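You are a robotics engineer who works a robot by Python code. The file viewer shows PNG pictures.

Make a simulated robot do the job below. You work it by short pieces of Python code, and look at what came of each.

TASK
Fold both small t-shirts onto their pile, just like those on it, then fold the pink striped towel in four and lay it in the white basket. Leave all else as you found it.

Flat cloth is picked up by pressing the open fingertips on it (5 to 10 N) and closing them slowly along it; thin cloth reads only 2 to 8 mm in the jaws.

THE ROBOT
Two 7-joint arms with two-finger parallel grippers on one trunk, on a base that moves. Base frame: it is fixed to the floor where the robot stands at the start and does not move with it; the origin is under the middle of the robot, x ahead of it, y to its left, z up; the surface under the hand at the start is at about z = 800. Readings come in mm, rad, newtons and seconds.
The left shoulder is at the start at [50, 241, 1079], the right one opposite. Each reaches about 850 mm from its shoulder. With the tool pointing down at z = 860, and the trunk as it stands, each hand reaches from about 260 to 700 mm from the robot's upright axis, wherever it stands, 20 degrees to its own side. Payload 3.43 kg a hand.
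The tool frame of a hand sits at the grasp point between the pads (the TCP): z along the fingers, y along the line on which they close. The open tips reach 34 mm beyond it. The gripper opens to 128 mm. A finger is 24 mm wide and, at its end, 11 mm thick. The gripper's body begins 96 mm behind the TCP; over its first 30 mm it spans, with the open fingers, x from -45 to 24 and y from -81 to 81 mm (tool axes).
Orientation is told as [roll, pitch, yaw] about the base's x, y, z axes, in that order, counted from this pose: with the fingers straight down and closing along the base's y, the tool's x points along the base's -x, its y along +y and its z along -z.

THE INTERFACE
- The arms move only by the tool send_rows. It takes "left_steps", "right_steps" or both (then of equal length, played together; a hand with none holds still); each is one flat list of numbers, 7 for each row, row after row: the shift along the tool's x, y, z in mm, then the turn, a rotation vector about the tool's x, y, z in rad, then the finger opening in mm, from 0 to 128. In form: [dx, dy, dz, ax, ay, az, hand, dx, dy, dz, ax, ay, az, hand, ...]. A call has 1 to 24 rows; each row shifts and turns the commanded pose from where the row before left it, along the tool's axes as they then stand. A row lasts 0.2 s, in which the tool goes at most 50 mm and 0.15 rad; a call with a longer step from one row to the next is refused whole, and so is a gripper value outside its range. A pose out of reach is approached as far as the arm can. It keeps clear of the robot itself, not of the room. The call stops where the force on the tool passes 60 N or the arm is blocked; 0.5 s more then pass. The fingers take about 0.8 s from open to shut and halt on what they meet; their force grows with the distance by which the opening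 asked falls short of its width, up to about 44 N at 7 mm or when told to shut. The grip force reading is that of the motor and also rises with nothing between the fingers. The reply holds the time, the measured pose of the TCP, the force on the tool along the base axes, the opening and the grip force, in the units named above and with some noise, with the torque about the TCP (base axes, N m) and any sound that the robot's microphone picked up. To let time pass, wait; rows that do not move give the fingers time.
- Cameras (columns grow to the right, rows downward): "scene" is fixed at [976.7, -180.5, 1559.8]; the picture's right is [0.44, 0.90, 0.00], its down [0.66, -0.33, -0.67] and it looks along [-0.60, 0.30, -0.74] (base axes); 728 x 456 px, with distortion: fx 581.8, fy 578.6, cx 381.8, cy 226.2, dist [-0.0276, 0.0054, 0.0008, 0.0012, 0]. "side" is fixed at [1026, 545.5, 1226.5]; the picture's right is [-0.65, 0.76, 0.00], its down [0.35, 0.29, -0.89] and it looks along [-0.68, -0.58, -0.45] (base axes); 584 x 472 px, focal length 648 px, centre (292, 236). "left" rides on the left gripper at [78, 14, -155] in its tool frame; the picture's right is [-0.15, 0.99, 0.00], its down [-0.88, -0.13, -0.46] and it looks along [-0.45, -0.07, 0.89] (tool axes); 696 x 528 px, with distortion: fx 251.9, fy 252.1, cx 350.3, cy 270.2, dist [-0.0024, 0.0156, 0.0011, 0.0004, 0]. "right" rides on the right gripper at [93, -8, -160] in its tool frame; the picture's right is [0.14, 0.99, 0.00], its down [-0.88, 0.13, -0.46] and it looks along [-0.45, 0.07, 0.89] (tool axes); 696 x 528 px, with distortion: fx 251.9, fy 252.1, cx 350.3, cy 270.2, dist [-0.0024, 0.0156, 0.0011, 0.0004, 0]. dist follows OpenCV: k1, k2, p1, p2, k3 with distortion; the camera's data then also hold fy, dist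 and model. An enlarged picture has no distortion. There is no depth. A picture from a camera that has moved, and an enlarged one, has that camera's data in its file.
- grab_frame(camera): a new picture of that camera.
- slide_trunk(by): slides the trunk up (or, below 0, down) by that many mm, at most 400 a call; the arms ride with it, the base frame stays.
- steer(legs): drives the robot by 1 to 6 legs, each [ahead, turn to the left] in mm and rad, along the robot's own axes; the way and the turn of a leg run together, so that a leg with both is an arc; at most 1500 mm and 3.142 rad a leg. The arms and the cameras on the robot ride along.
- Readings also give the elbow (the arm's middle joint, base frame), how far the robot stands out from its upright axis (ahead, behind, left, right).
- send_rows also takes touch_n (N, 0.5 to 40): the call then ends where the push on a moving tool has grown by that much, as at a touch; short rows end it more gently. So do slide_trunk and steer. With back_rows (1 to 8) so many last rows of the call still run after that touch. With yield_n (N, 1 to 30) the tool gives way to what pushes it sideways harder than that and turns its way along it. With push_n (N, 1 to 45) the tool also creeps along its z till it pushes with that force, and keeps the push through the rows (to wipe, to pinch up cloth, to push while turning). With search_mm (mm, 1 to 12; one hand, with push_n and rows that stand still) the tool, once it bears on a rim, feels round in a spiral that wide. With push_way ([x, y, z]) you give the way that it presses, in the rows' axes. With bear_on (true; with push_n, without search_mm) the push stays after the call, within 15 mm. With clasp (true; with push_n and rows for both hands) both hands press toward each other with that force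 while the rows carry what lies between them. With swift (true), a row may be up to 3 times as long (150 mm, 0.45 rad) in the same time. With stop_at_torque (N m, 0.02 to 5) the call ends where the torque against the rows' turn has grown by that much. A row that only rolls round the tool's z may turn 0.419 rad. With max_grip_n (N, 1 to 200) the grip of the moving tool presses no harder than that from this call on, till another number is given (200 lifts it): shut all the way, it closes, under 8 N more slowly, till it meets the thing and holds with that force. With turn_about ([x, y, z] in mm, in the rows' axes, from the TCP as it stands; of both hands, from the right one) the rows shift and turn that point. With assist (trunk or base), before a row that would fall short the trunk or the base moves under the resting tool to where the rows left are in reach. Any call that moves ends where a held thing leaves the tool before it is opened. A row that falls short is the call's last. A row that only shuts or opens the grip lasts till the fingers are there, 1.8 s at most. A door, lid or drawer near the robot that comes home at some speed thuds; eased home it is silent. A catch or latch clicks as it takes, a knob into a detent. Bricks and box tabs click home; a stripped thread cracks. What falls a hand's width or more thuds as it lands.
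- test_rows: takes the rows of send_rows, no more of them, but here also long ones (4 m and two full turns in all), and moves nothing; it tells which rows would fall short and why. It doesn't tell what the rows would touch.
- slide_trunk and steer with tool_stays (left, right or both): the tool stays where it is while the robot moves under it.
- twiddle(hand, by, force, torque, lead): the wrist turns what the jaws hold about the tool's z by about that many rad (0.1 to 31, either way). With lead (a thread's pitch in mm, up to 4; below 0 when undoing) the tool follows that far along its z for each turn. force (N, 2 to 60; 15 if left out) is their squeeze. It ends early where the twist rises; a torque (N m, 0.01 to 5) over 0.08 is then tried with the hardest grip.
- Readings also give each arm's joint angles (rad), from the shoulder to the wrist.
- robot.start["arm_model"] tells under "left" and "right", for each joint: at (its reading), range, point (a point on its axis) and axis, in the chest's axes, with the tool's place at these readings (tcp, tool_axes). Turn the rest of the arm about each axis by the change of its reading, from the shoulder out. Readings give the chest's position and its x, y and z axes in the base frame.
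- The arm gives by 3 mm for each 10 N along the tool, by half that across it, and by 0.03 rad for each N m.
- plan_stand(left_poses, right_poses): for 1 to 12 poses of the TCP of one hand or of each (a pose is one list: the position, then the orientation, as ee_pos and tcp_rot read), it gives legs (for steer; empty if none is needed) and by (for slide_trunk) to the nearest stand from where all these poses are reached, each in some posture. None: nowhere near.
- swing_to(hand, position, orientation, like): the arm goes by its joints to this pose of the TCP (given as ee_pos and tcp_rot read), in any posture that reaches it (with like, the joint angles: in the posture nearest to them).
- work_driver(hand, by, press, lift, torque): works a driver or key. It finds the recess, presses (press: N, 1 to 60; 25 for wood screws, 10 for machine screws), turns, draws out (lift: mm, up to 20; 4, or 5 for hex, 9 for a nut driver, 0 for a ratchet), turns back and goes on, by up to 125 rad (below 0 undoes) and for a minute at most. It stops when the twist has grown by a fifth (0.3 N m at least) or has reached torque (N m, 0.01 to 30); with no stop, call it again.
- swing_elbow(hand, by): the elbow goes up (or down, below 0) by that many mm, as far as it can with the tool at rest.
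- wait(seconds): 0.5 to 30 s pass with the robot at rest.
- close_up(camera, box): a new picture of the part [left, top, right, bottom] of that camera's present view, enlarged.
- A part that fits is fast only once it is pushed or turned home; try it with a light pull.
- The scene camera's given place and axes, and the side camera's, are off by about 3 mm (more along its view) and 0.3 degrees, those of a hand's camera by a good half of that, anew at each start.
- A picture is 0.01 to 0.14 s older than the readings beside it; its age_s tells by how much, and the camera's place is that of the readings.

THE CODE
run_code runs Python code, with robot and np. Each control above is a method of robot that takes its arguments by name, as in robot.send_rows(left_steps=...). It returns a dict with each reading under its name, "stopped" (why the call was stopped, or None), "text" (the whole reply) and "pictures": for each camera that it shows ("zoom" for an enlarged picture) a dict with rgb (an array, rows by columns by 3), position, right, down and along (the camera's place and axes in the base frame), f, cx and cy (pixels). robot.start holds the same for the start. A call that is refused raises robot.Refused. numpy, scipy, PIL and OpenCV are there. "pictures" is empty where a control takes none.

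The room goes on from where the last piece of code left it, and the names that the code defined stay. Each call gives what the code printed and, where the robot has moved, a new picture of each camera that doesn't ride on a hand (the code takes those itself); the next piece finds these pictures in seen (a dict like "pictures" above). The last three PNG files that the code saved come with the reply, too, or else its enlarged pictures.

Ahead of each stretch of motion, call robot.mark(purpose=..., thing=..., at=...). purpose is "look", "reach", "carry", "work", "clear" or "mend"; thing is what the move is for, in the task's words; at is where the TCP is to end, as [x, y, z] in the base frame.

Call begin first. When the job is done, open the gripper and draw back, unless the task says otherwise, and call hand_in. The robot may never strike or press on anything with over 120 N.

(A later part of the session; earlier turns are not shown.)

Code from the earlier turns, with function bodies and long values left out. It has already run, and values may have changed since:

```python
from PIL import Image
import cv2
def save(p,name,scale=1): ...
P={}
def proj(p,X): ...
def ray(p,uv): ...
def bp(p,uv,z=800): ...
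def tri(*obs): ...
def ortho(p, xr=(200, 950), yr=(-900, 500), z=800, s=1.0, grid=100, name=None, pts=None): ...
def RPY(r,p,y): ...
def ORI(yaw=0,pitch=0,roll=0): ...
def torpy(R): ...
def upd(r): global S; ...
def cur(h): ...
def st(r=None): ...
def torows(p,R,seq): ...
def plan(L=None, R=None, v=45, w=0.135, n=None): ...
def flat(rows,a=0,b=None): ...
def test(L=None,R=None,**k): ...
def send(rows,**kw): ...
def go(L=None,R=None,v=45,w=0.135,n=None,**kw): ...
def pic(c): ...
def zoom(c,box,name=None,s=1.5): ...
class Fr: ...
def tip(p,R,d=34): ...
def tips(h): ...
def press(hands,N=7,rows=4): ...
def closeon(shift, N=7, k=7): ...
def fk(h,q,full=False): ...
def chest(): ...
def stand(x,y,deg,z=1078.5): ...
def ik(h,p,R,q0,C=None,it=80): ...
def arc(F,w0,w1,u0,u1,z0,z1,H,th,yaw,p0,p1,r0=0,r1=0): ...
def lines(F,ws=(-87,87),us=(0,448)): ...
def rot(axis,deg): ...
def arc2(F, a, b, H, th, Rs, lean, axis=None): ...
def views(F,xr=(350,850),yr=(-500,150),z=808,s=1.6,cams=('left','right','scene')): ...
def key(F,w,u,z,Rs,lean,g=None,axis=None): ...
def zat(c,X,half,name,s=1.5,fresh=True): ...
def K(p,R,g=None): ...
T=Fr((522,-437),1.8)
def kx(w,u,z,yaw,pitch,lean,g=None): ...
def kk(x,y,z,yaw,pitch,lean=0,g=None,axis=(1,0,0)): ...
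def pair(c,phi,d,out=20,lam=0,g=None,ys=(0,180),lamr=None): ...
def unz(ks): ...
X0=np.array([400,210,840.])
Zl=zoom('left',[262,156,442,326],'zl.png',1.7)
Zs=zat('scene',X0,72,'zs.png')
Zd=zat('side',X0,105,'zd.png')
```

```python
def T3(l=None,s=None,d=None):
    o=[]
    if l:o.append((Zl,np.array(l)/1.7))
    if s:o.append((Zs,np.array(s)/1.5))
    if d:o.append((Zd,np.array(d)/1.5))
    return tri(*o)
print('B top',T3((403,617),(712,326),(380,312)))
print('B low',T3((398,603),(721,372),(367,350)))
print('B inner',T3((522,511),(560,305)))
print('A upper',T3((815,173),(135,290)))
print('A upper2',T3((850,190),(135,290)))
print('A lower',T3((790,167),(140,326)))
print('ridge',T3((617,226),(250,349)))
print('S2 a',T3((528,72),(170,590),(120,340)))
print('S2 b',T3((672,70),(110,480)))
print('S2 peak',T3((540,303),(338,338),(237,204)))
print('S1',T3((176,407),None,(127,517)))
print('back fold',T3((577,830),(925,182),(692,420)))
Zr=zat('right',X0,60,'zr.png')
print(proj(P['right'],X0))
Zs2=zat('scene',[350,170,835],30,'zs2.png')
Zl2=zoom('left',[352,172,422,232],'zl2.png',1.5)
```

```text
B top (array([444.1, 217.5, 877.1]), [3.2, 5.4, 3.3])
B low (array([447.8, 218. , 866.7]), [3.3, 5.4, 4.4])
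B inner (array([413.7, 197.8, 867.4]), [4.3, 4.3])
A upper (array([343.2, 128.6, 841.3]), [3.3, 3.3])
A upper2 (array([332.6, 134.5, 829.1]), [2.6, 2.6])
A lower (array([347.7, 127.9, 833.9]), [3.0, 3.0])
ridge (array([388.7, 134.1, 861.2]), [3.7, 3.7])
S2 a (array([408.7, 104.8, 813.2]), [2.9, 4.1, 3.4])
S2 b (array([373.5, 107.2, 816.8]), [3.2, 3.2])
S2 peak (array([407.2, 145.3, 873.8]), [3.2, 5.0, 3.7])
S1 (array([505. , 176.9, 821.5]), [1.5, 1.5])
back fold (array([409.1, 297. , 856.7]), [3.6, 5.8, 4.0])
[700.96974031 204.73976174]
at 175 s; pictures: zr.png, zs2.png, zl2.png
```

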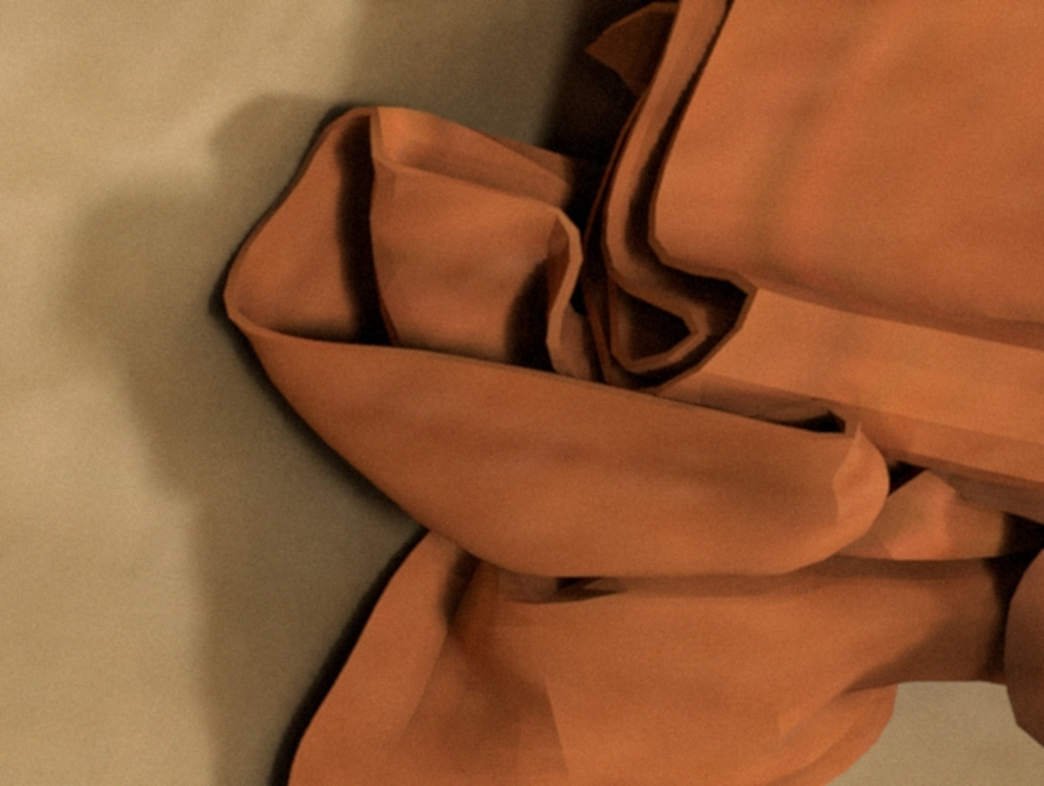

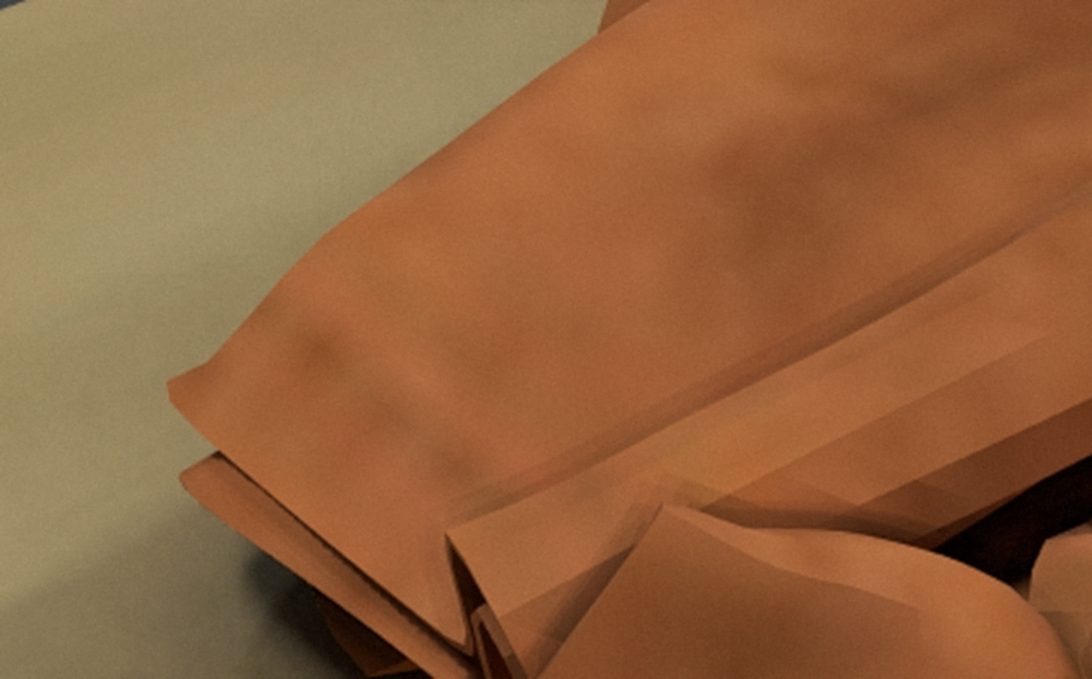

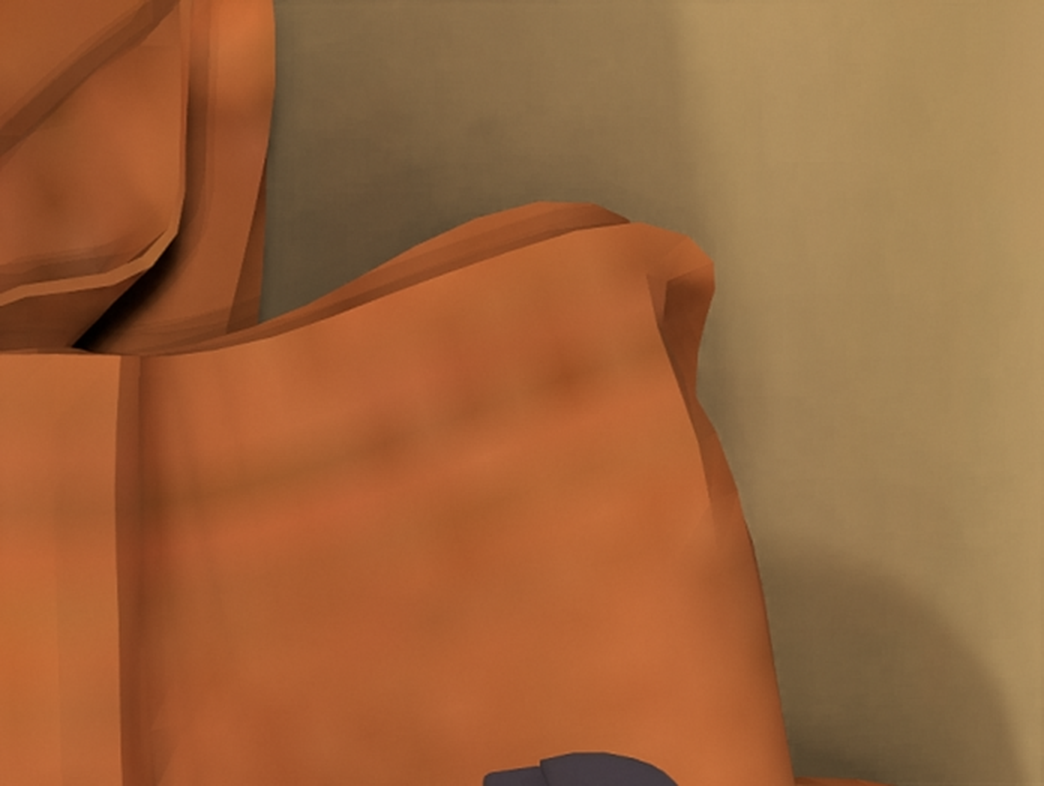

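```python
Zr=zat('right',[345,140,830],26,'zr.png')
Zs3=zat('scene',[435,225,868],30,'zs3.png')
Zd3=zat('side',[430,235,860],50,'zd3.png')
print(P['right']['position'],P['left']['position'])
```

```text
[ 385.3 -269.1 1195.7] [ 392.1   71.4 1150.6]
at 175 s; pictures: zr.png, zs3.png, zd3.png
```

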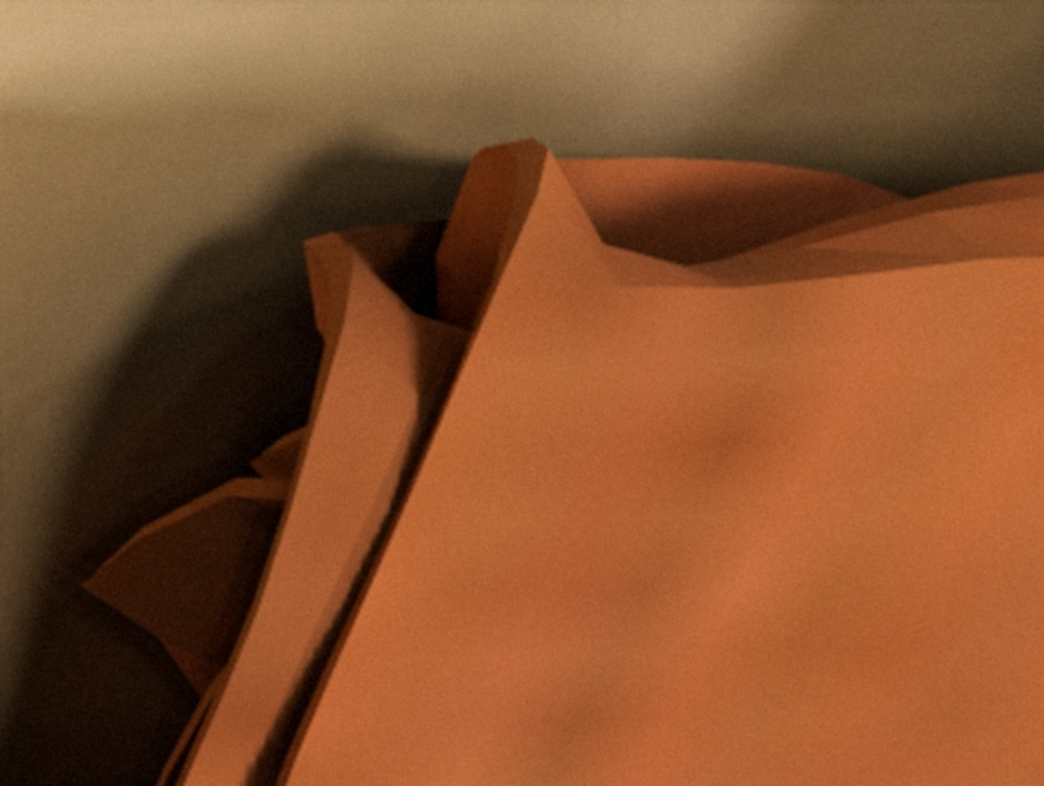

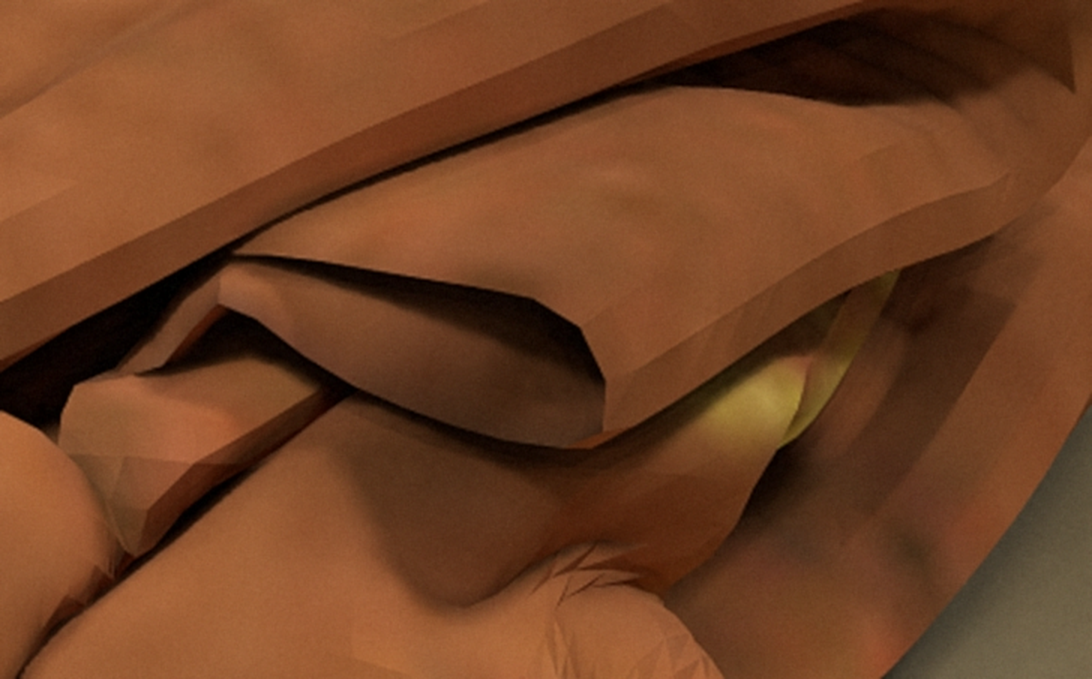

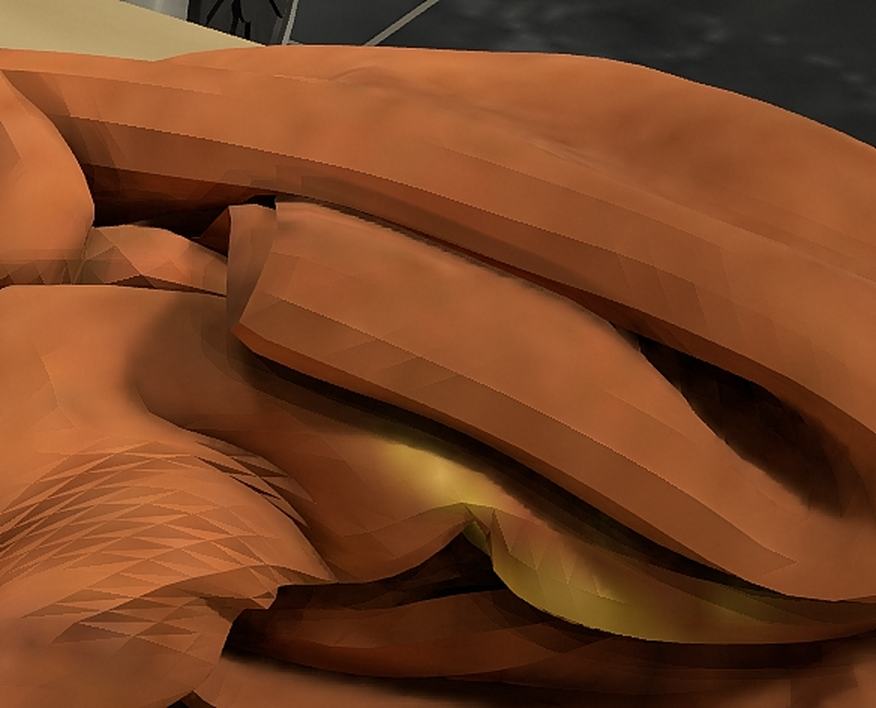

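```python
def T4(l=None,s=None,d=None):
    o=[]
    if l:o.append((Zl,np.array(l)/1.7))
    if s:o.append((Zs3,np.array(s)/1.5))
    if d:o.append((Zd3,np.array(d)/1.5))
    return tri(*o)
print('B top',T4((403,617),(580,328),(262,268)),T4(None,(580,328),(262,268)))
print('B mid',T4((398,608),(605,380),(248,302)),T4(None,(605,380),(248,302)))
print('B low',T4((398,602),(603,432),(237,325)),T4(None,(603,432),(237,325)))
print('low inner',T4((522,511),(222,300),(230,208)))
print('yellow',T4(None,(760,410),(440,470)))
print('seam',T4((540,770),(1005,175),(795,560)))
print(T.O if hasattr(T,'O') else vars(T))
def fingers(p,R,g):
    out=[]
    for s in (1,-1):
        c=[np.array(p)+R[:,0]*a+R[:,1]*s*(g/2+b) for a,b in((-12,0),(12,0),(12,11),(-12,11))]
        out.append((np.array(c),np.array(c)-R[:,2]*40))
    return out
def overlay(Z,items,name,s=1.5):
    im=cv2.resize(np.ascontiguousarray(Z['rgb']).astype(np.uint8),None,fx=s,fy=s,interpolation=cv2.INTER_CUBIC)
    for (p,R,g) in items:
        for (a,b),col in zip(fingers(p,R,g),((0,255,0),(0,200,255))):
            A=(proj(Z,a)*s).astype(np.int32);B=(proj(Z,b)*s).astype(np.int32)
            cv2.polylines(im,[A],True,col,2)
            for i in range(4):cv2.line(im,tuple(A[i]),tuple(B[i]),col,1)
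    Image.fromarray(im).save(name)
RB=rot((0,0,1),25)@rot((1,0,0),40)@ORI(0)
print(RB.round(2))
pB=np.array([432,224,862.])
overlay(Zl,[(pB,RB,42)],'a.png',1.7);overlay(Zs3,[(pB,RB,42)],'b.png');overlay(Zd3,[(pB,RB,42)],'c.png')
print(robot.start['text'][:1500])
```

```text
B top (array([444.1, 217.8, 875.6]), [2.7, 5.5, 3.9]) (array([447.2, 219. , 878.4]), [4.3, 4.3])
B mid (array([446.6, 218.1, 871.2]), [3.5, 6.1, 4.1]) (array([451.3, 219.6, 875.2]), [4.2, 4.2])
B low (array([447.7, 217.6, 867.3]), [3.4, 5.3, 4.0]) (array([453.1, 218.8, 871.5]), [3.4, 3.4])
low inner (array([415.7, 196.3, 865. ]), [3.1, 5.0, 3.9])
yellow (array([442.9, 244.2, 854.2]), [2.6, 2.6])
seam (array([418. , 284.8, 844. ]), [2.9, 4.9, 3.2])
[ 522. -437.]
[[-0.91 -0.32 -0.27]
 [-0.42  0.69  0.58]
 [ 0.    0.64 -0.77]]
t: 0.0
left_ee_pos: [374.5, 231.8, 1055.7]
left_tcp_rot: [0.0, 0.0, 0.0]
left_ft_force: [0.0, 0.0, 0.0]
left_wrist_torque: [0.0, 0.0, 0.0]
left_grip_width: 128.0
left_finger_force: 0.0
left_joint angles: [-0.431, 2.386, 0.845, 1.897, 2.328, -1.539, 0.827]
left_elbow: [161.0, 443.0, 1288.0]
right_ee_pos: [429.7, -95.0, 1056.0]
right_tcp_rot: [-0.002, 0.0, 0.002]
right_ft_force: [0.0, 0.0, 0.0]
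right_wrist_torque: [0.0, 0.0, 0.0]
right_grip_width: 128.0
right_finger_force: 0.0
right_joint angles: [1.941, 0.433, -1.375, 1.573, -1.216, 1.908, -1.911]
right_elbow: [319.0, -354.0, 1187.0]
trunk travel left (down, up): [-250.0, 151.0]
robot x, y, heading: [-0.9, 6.0, -0.001]
stands out: [480.0, 280.0, 520.0, 420.0]
chest position: [-0.0, 0.0, 1078.7]
chest axes: [[1.0, 0.0, 0.0], [0.0, 1.0, 0.0], [0.0, 0.0, 1.0]]
at 175 s; pictures: a.png, b.png, c.png
```

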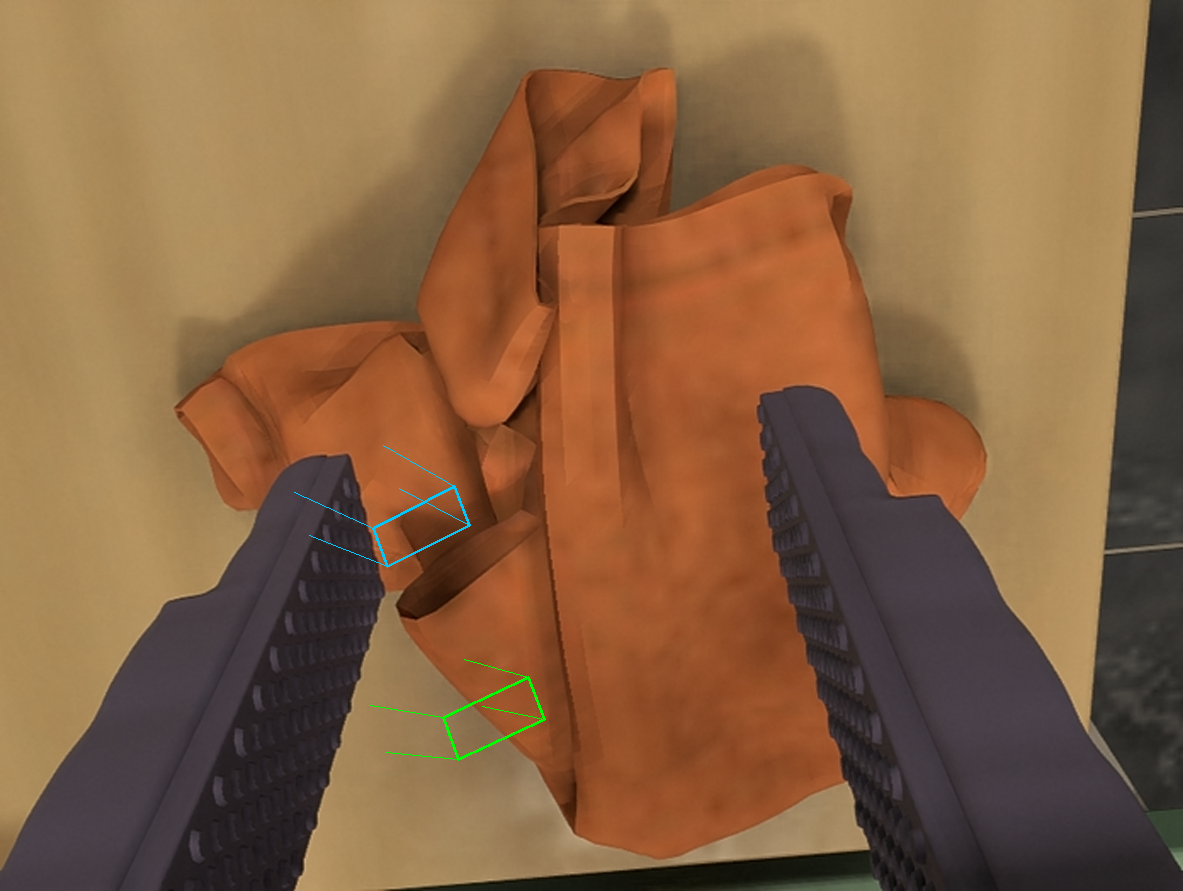

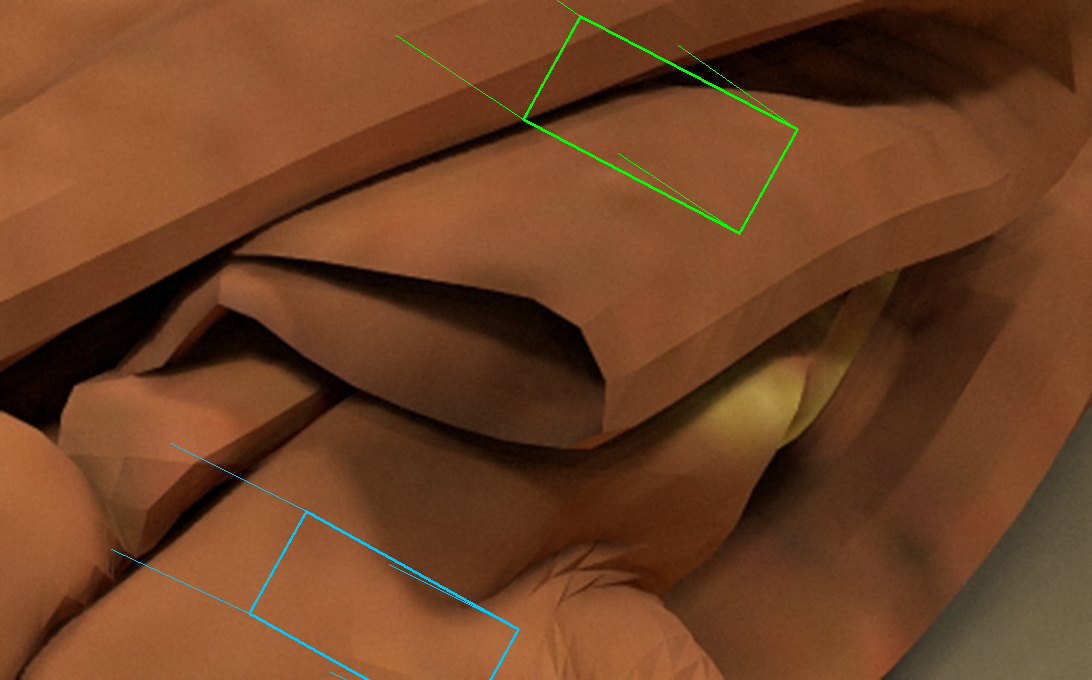

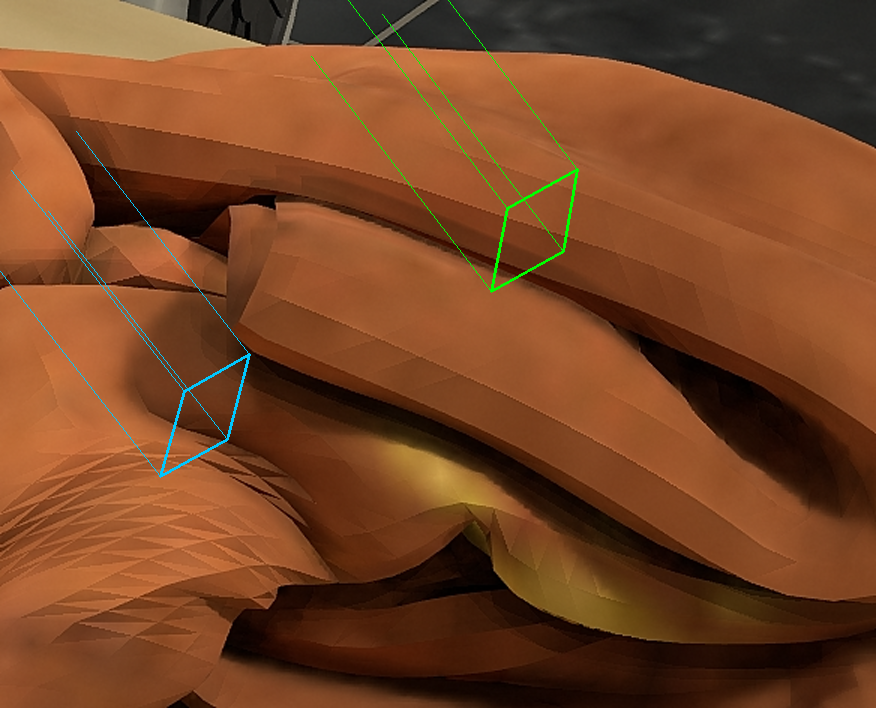

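```python
RB=rot((0,0,1),27)@rot((1,0,0),46)@ORI(0)
pB=np.array([432,226,864.])
L=[K(pB-RB[:,2]*60,RB,40),K(pB,RB,40)]
r=test(L,None,v=[45,25])
if 'every row' in r['text']:
    robot.mark(purpose='reach',thing='orange t-shirt',at=list(map(float,L[-1][0])))
    go(L,None,v=[45,25]);st()
    zat('left',pB,70,'a.png');zat('side',pB,60,'b.png');zat('scene',pB,40,'c.png')
```

```text
14 rows; every row is in reach
t 178.2 stop None base [65.3, -241.3, 0.27] chest [66.9, -242.5, 1079.7]
  left [443.5 204.5 888. ] rpy [45.7 -0.1 26.9] F [-0.6  0.1  2.2] w 40.3 gf 0.1 elb [281.0, 191.0, 1173.0] q [ 1.95  0.45 -2.23  1.51 -1.54  1.84 -2.05]
  right [ 479.8 -260.2 1034.3] rpy [ 0.1 -0.1 -0.1] F [-0.2 -0.4 -1. ] w 60.4 gf 0.0 elb [454.0, -550.0, 1194.0] q [ 2.01  0.6  -1.48  1.81 -1.13  1.8  -1.6 ]
at 179 s; pictures: scene, side, a.png, b.png, c.png
```

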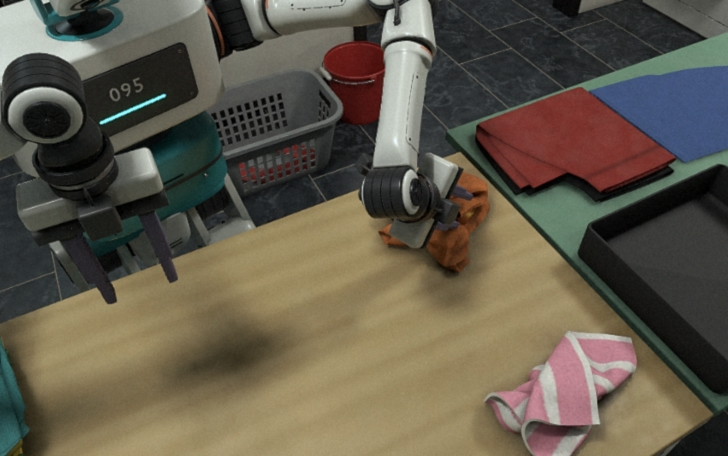

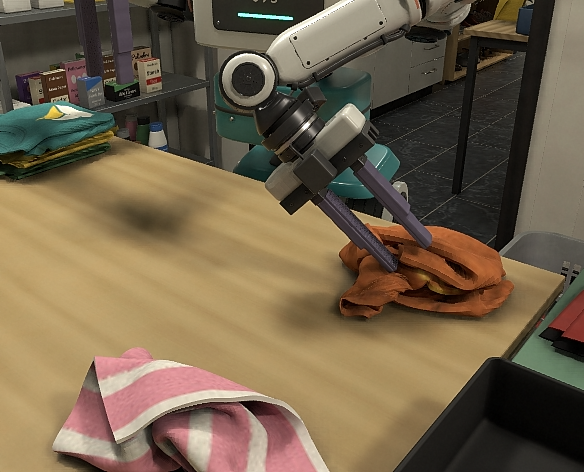

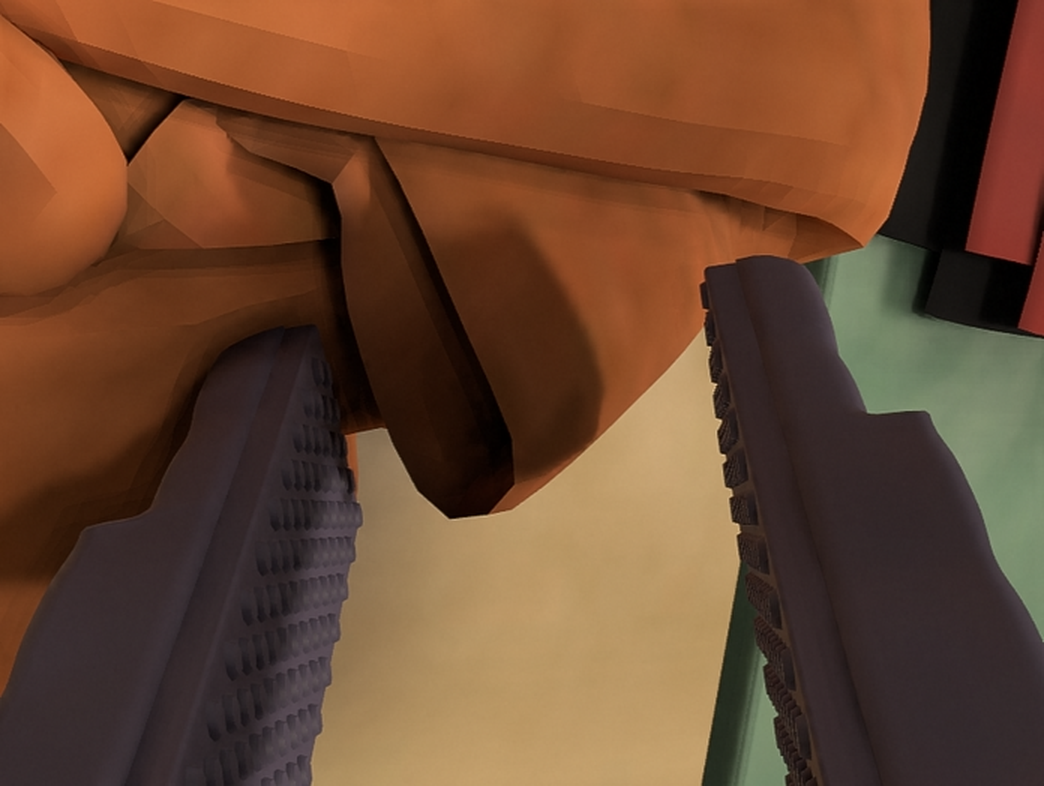

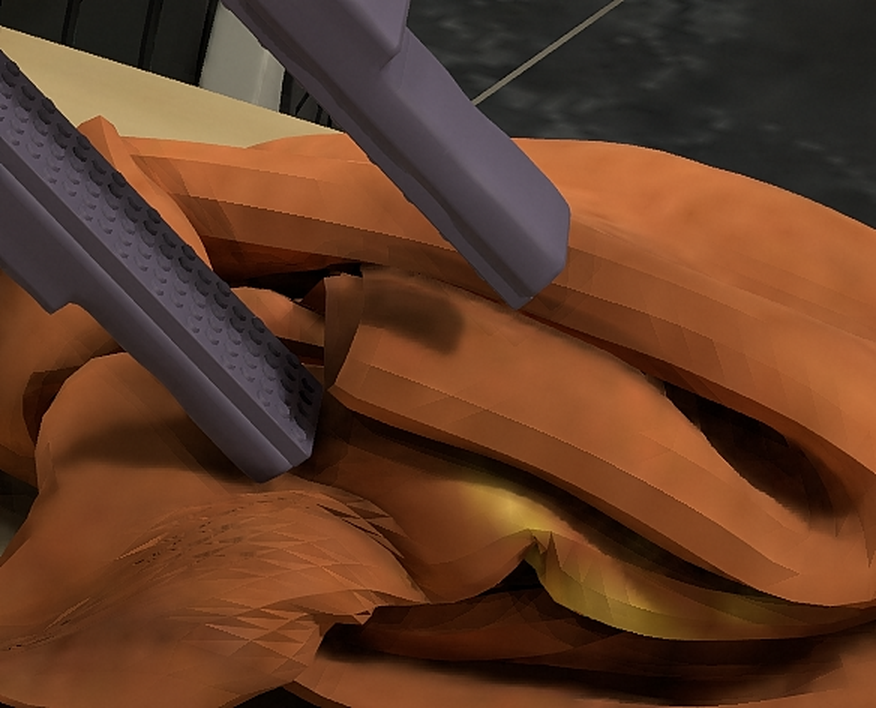

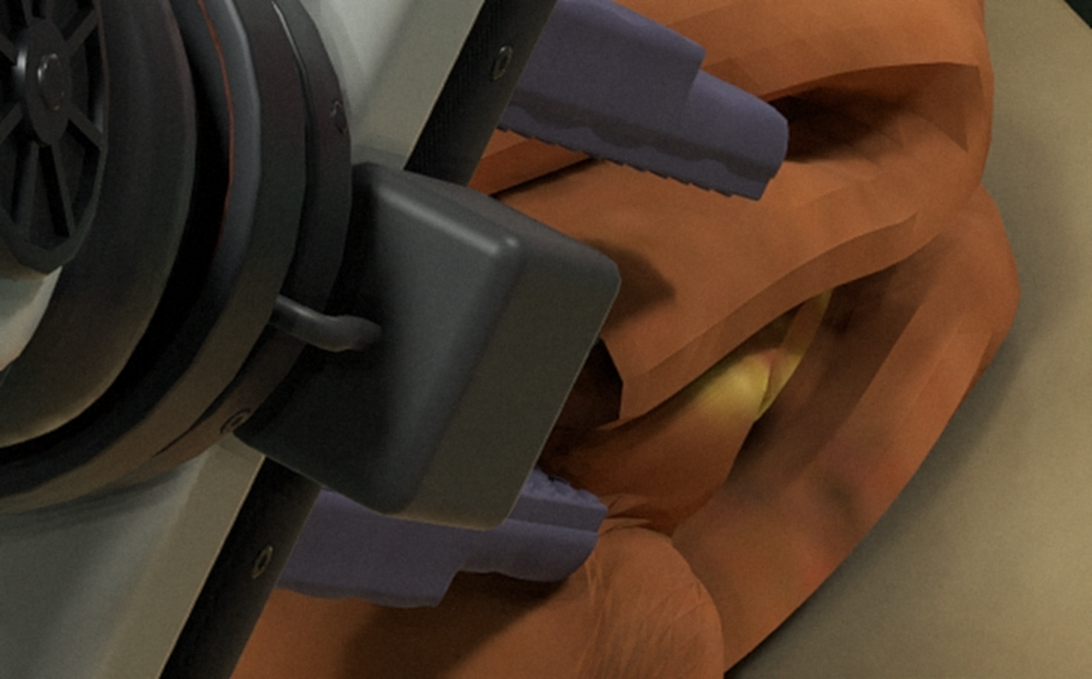

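```python
pB2=pB+np.array([-4,7,-3.])
go([K(pB2,RB,36),K(pB2,RB,0),K(pB2,RB,0)],None,n=[2,4,2]);st()
zat('left',pB,70,'a.png');zat('side',pB,60,'b.png')
```

```text
t 181.1 stop None base [65.3, -241.3, 0.27] chest [66.9, -242.4, 1079.6]
  left [438.6 211.2 885.1] rpy [46.   0.2 27. ] F [ 0.  -0.5  2.4] w 3.6 gf 31.0 elb [277.0, 195.0, 1172.0] q [ 1.95  0.47 -2.24  1.52 -1.55  1.84 -2.05]
  right [ 479.8 -260.  1034.4] rpy [ 0.1 -0.1 -0.1] F [-0.8  0.6 -0.2] w 60.4 gf 0.1 elb [454.0, -550.0, 1194.0] q [ 2.01  0.6  -1.48  1.81 -1.13  1.8  -1.6 ]
at 181 s; pictures: scene, side, a.png, b.png
```

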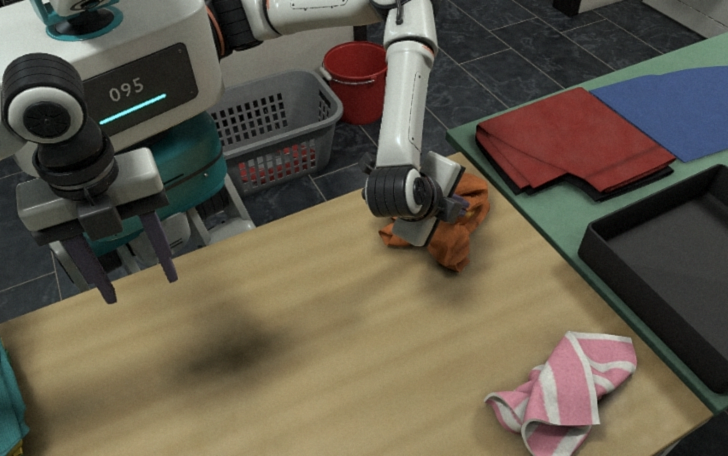

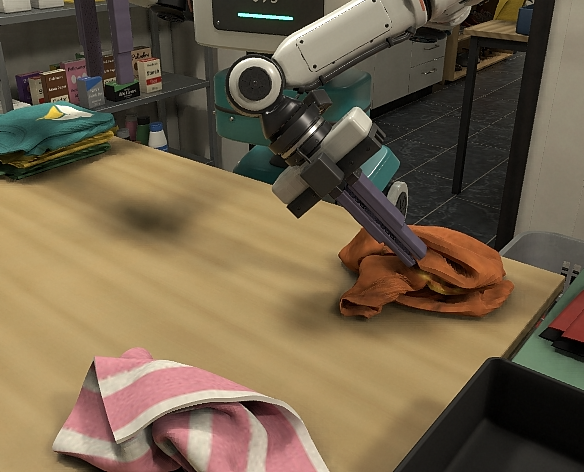

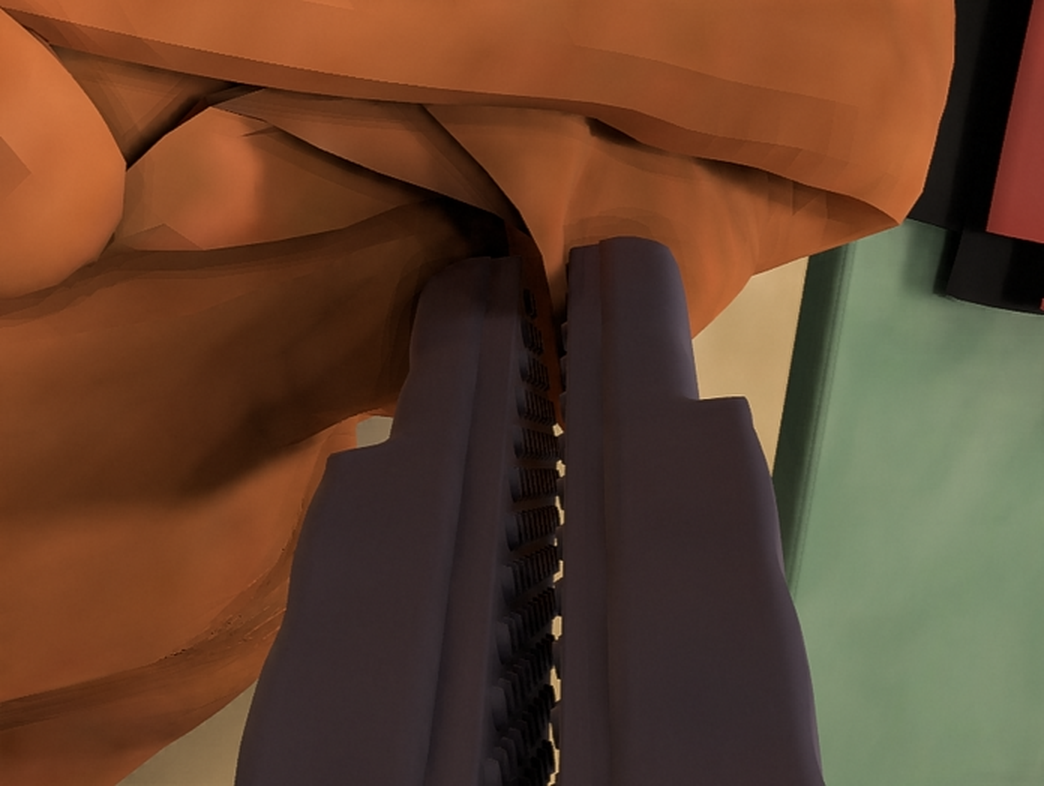

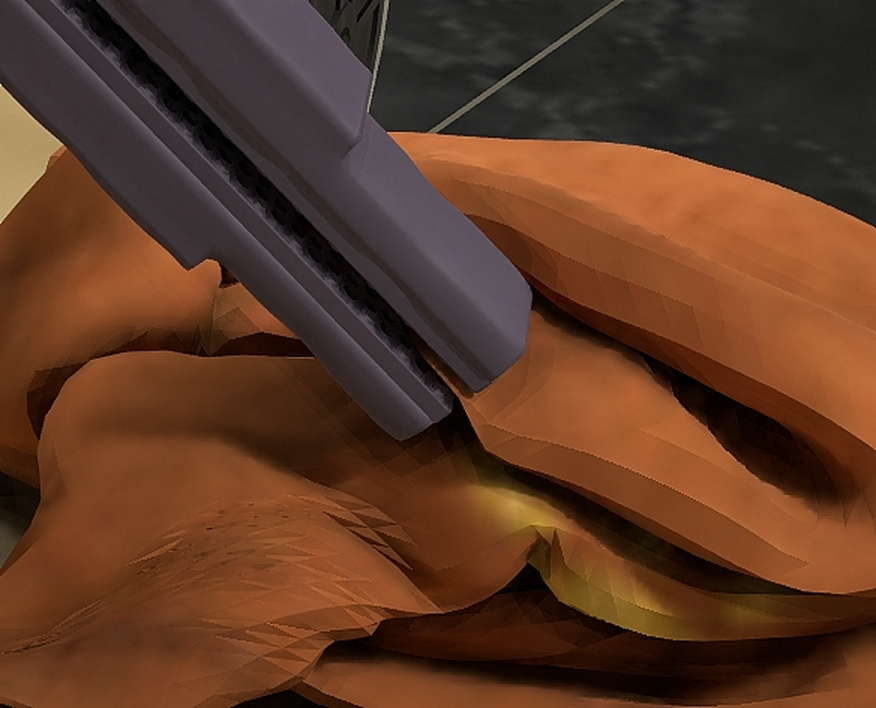

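```python
Ra=rot((0,0,1),22)@rot((1,0,0),35)@ORI(0,-10);Rb=rot((0,0,1),10)@rot((1,0,0),15)@ORI(0,-28);Rc=ORI(0,-45)
L=[K((458,205,925),Ra,0),K((505,140,1070),Rb,0),K((545,40,1225),Rc,0),K((555,-10,1290),Rc,0)]
r=test(L,None,v=[30,40,42,30])
if 'every row' in r['text']:
    robot.mark(purpose='work',thing='orange t-shirt',at=list(map(float,L[-1][0])))
    go(L,None,v=[30,40,42,30]);st()
    zat('side',(520,-10,1000),170,'b.png');zat('scene',(520,-10,1030),170,'c.png');save(pic('right'),'a.png',1.5)
```

```text
16 rows; every row is in reach
t 184.8 stop None base [65.3, -241.3, 0.27] chest [66.9, -242.3, 1079.4]
  left [ 531.8  -11.  1313.8] rpy [  0.5 -44.9   0.1] F [-1.9  1.6 -1.4] w 3.6 gf 30.2 elb [183.0, 158.0, 1314.0] q [ 2.52  0.44 -1.6   1.3  -1.31  1.52 -2.47]
  right [ 480.  -260.  1034.1] rpy [ 0.1 -0.1 -0.1] F [-0.2  1.4  1.1] w 60.4 gf 0.1 elb [454.0, -550.0, 1194.0] q [ 2.01  0.6  -1.48  1.81 -1.13  1.8  -1.6 ]
at 187 s; pictures: scene, side, b.png, c.png, a.png
```

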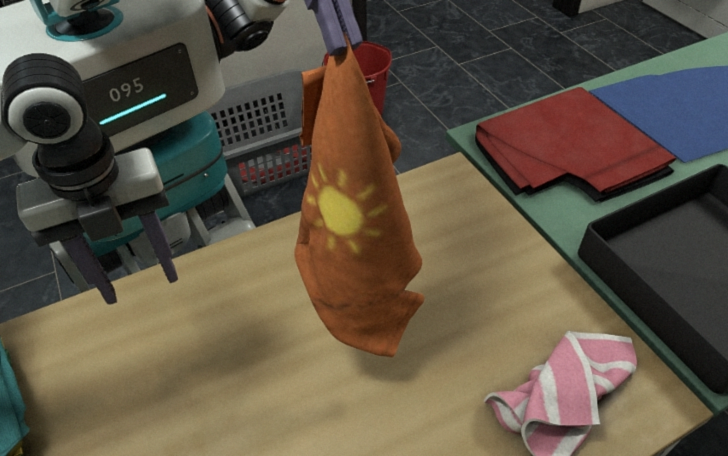

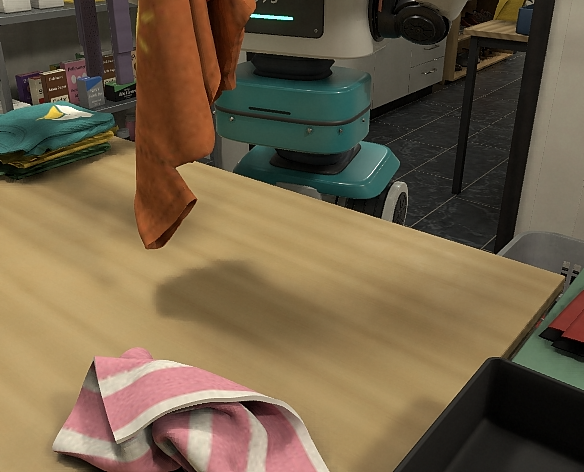

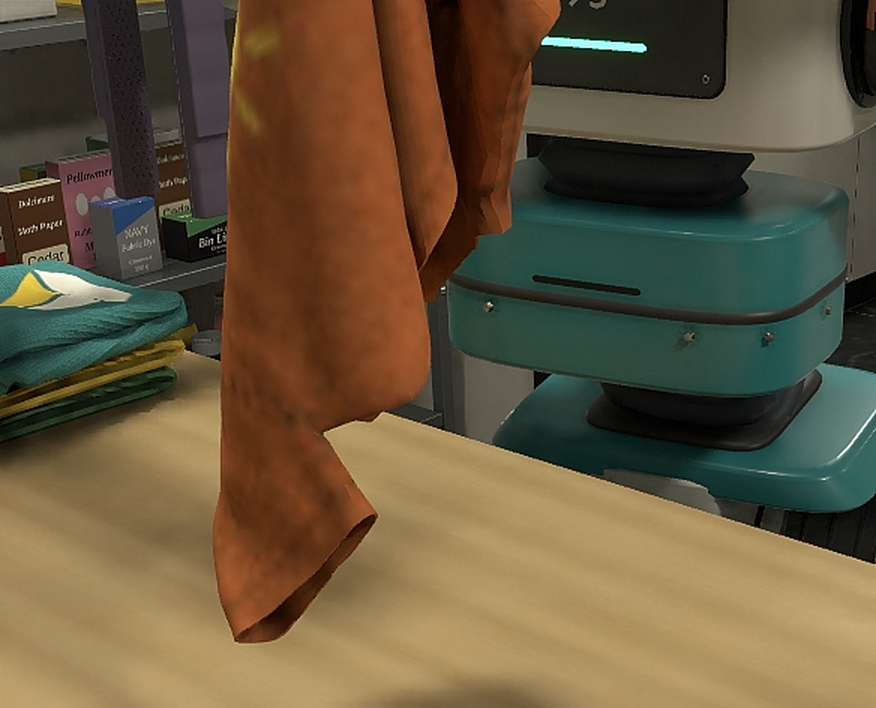

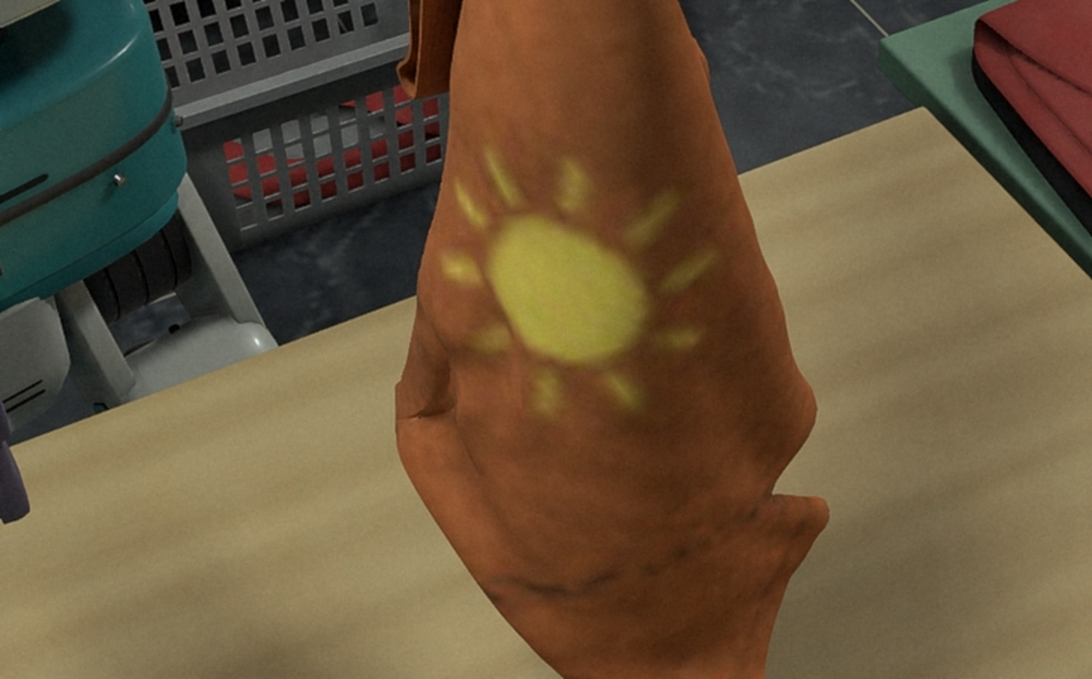

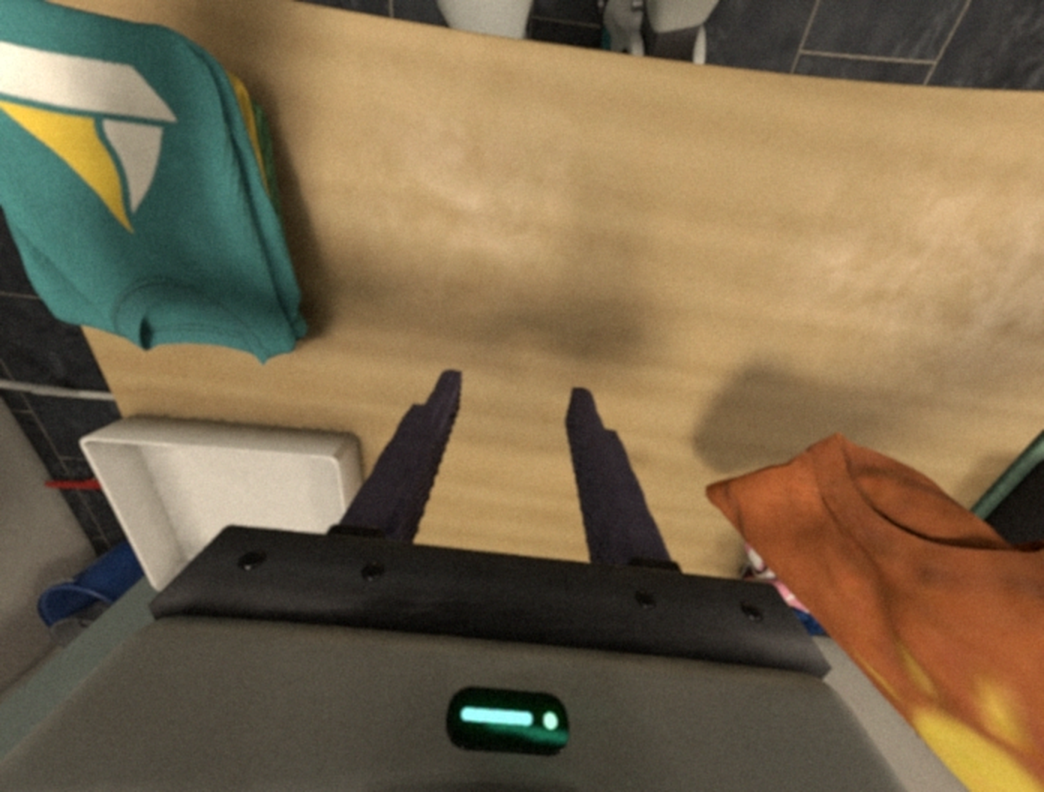

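```python
S1=pic('scene');S2=pic('side');S3=pic('right');S4=pic('left')
print('sleeve tip',tri((S1,(393,355)),(S2,(150,248))))
print('sleeve low',tri((S1,(423,297)),(S2,(197,199))))
print('armpit',tri((S1,(406,289)),(S2,(177,167))))
print('sun',tri((S1,(340,210)),(S3,(985/1.5,750/1.5))))
print(tips('left'))
zoom('scene',[220,0,480,163],'a.png');save(S4,'b.png',1.7);zoom('side',[110,0,290,146],'c.png')
```

```text
sleeve tip (array([636.6,   4.4, 882.3]), [1.8, 1.8])
sleeve low (array([610.8,  59.4, 948.8]), [0.4, 0.4])
armpit (array([611.5,  33.5, 979.9]), [2.0, 2.0])
sun (array([ 570.9,  -31.3, 1109.1]), [4.4, 4.4])
[ 555.80636062  -10.64599073 1289.72575386]
at 188 s; pictures: a.png, b.png, c.png
```

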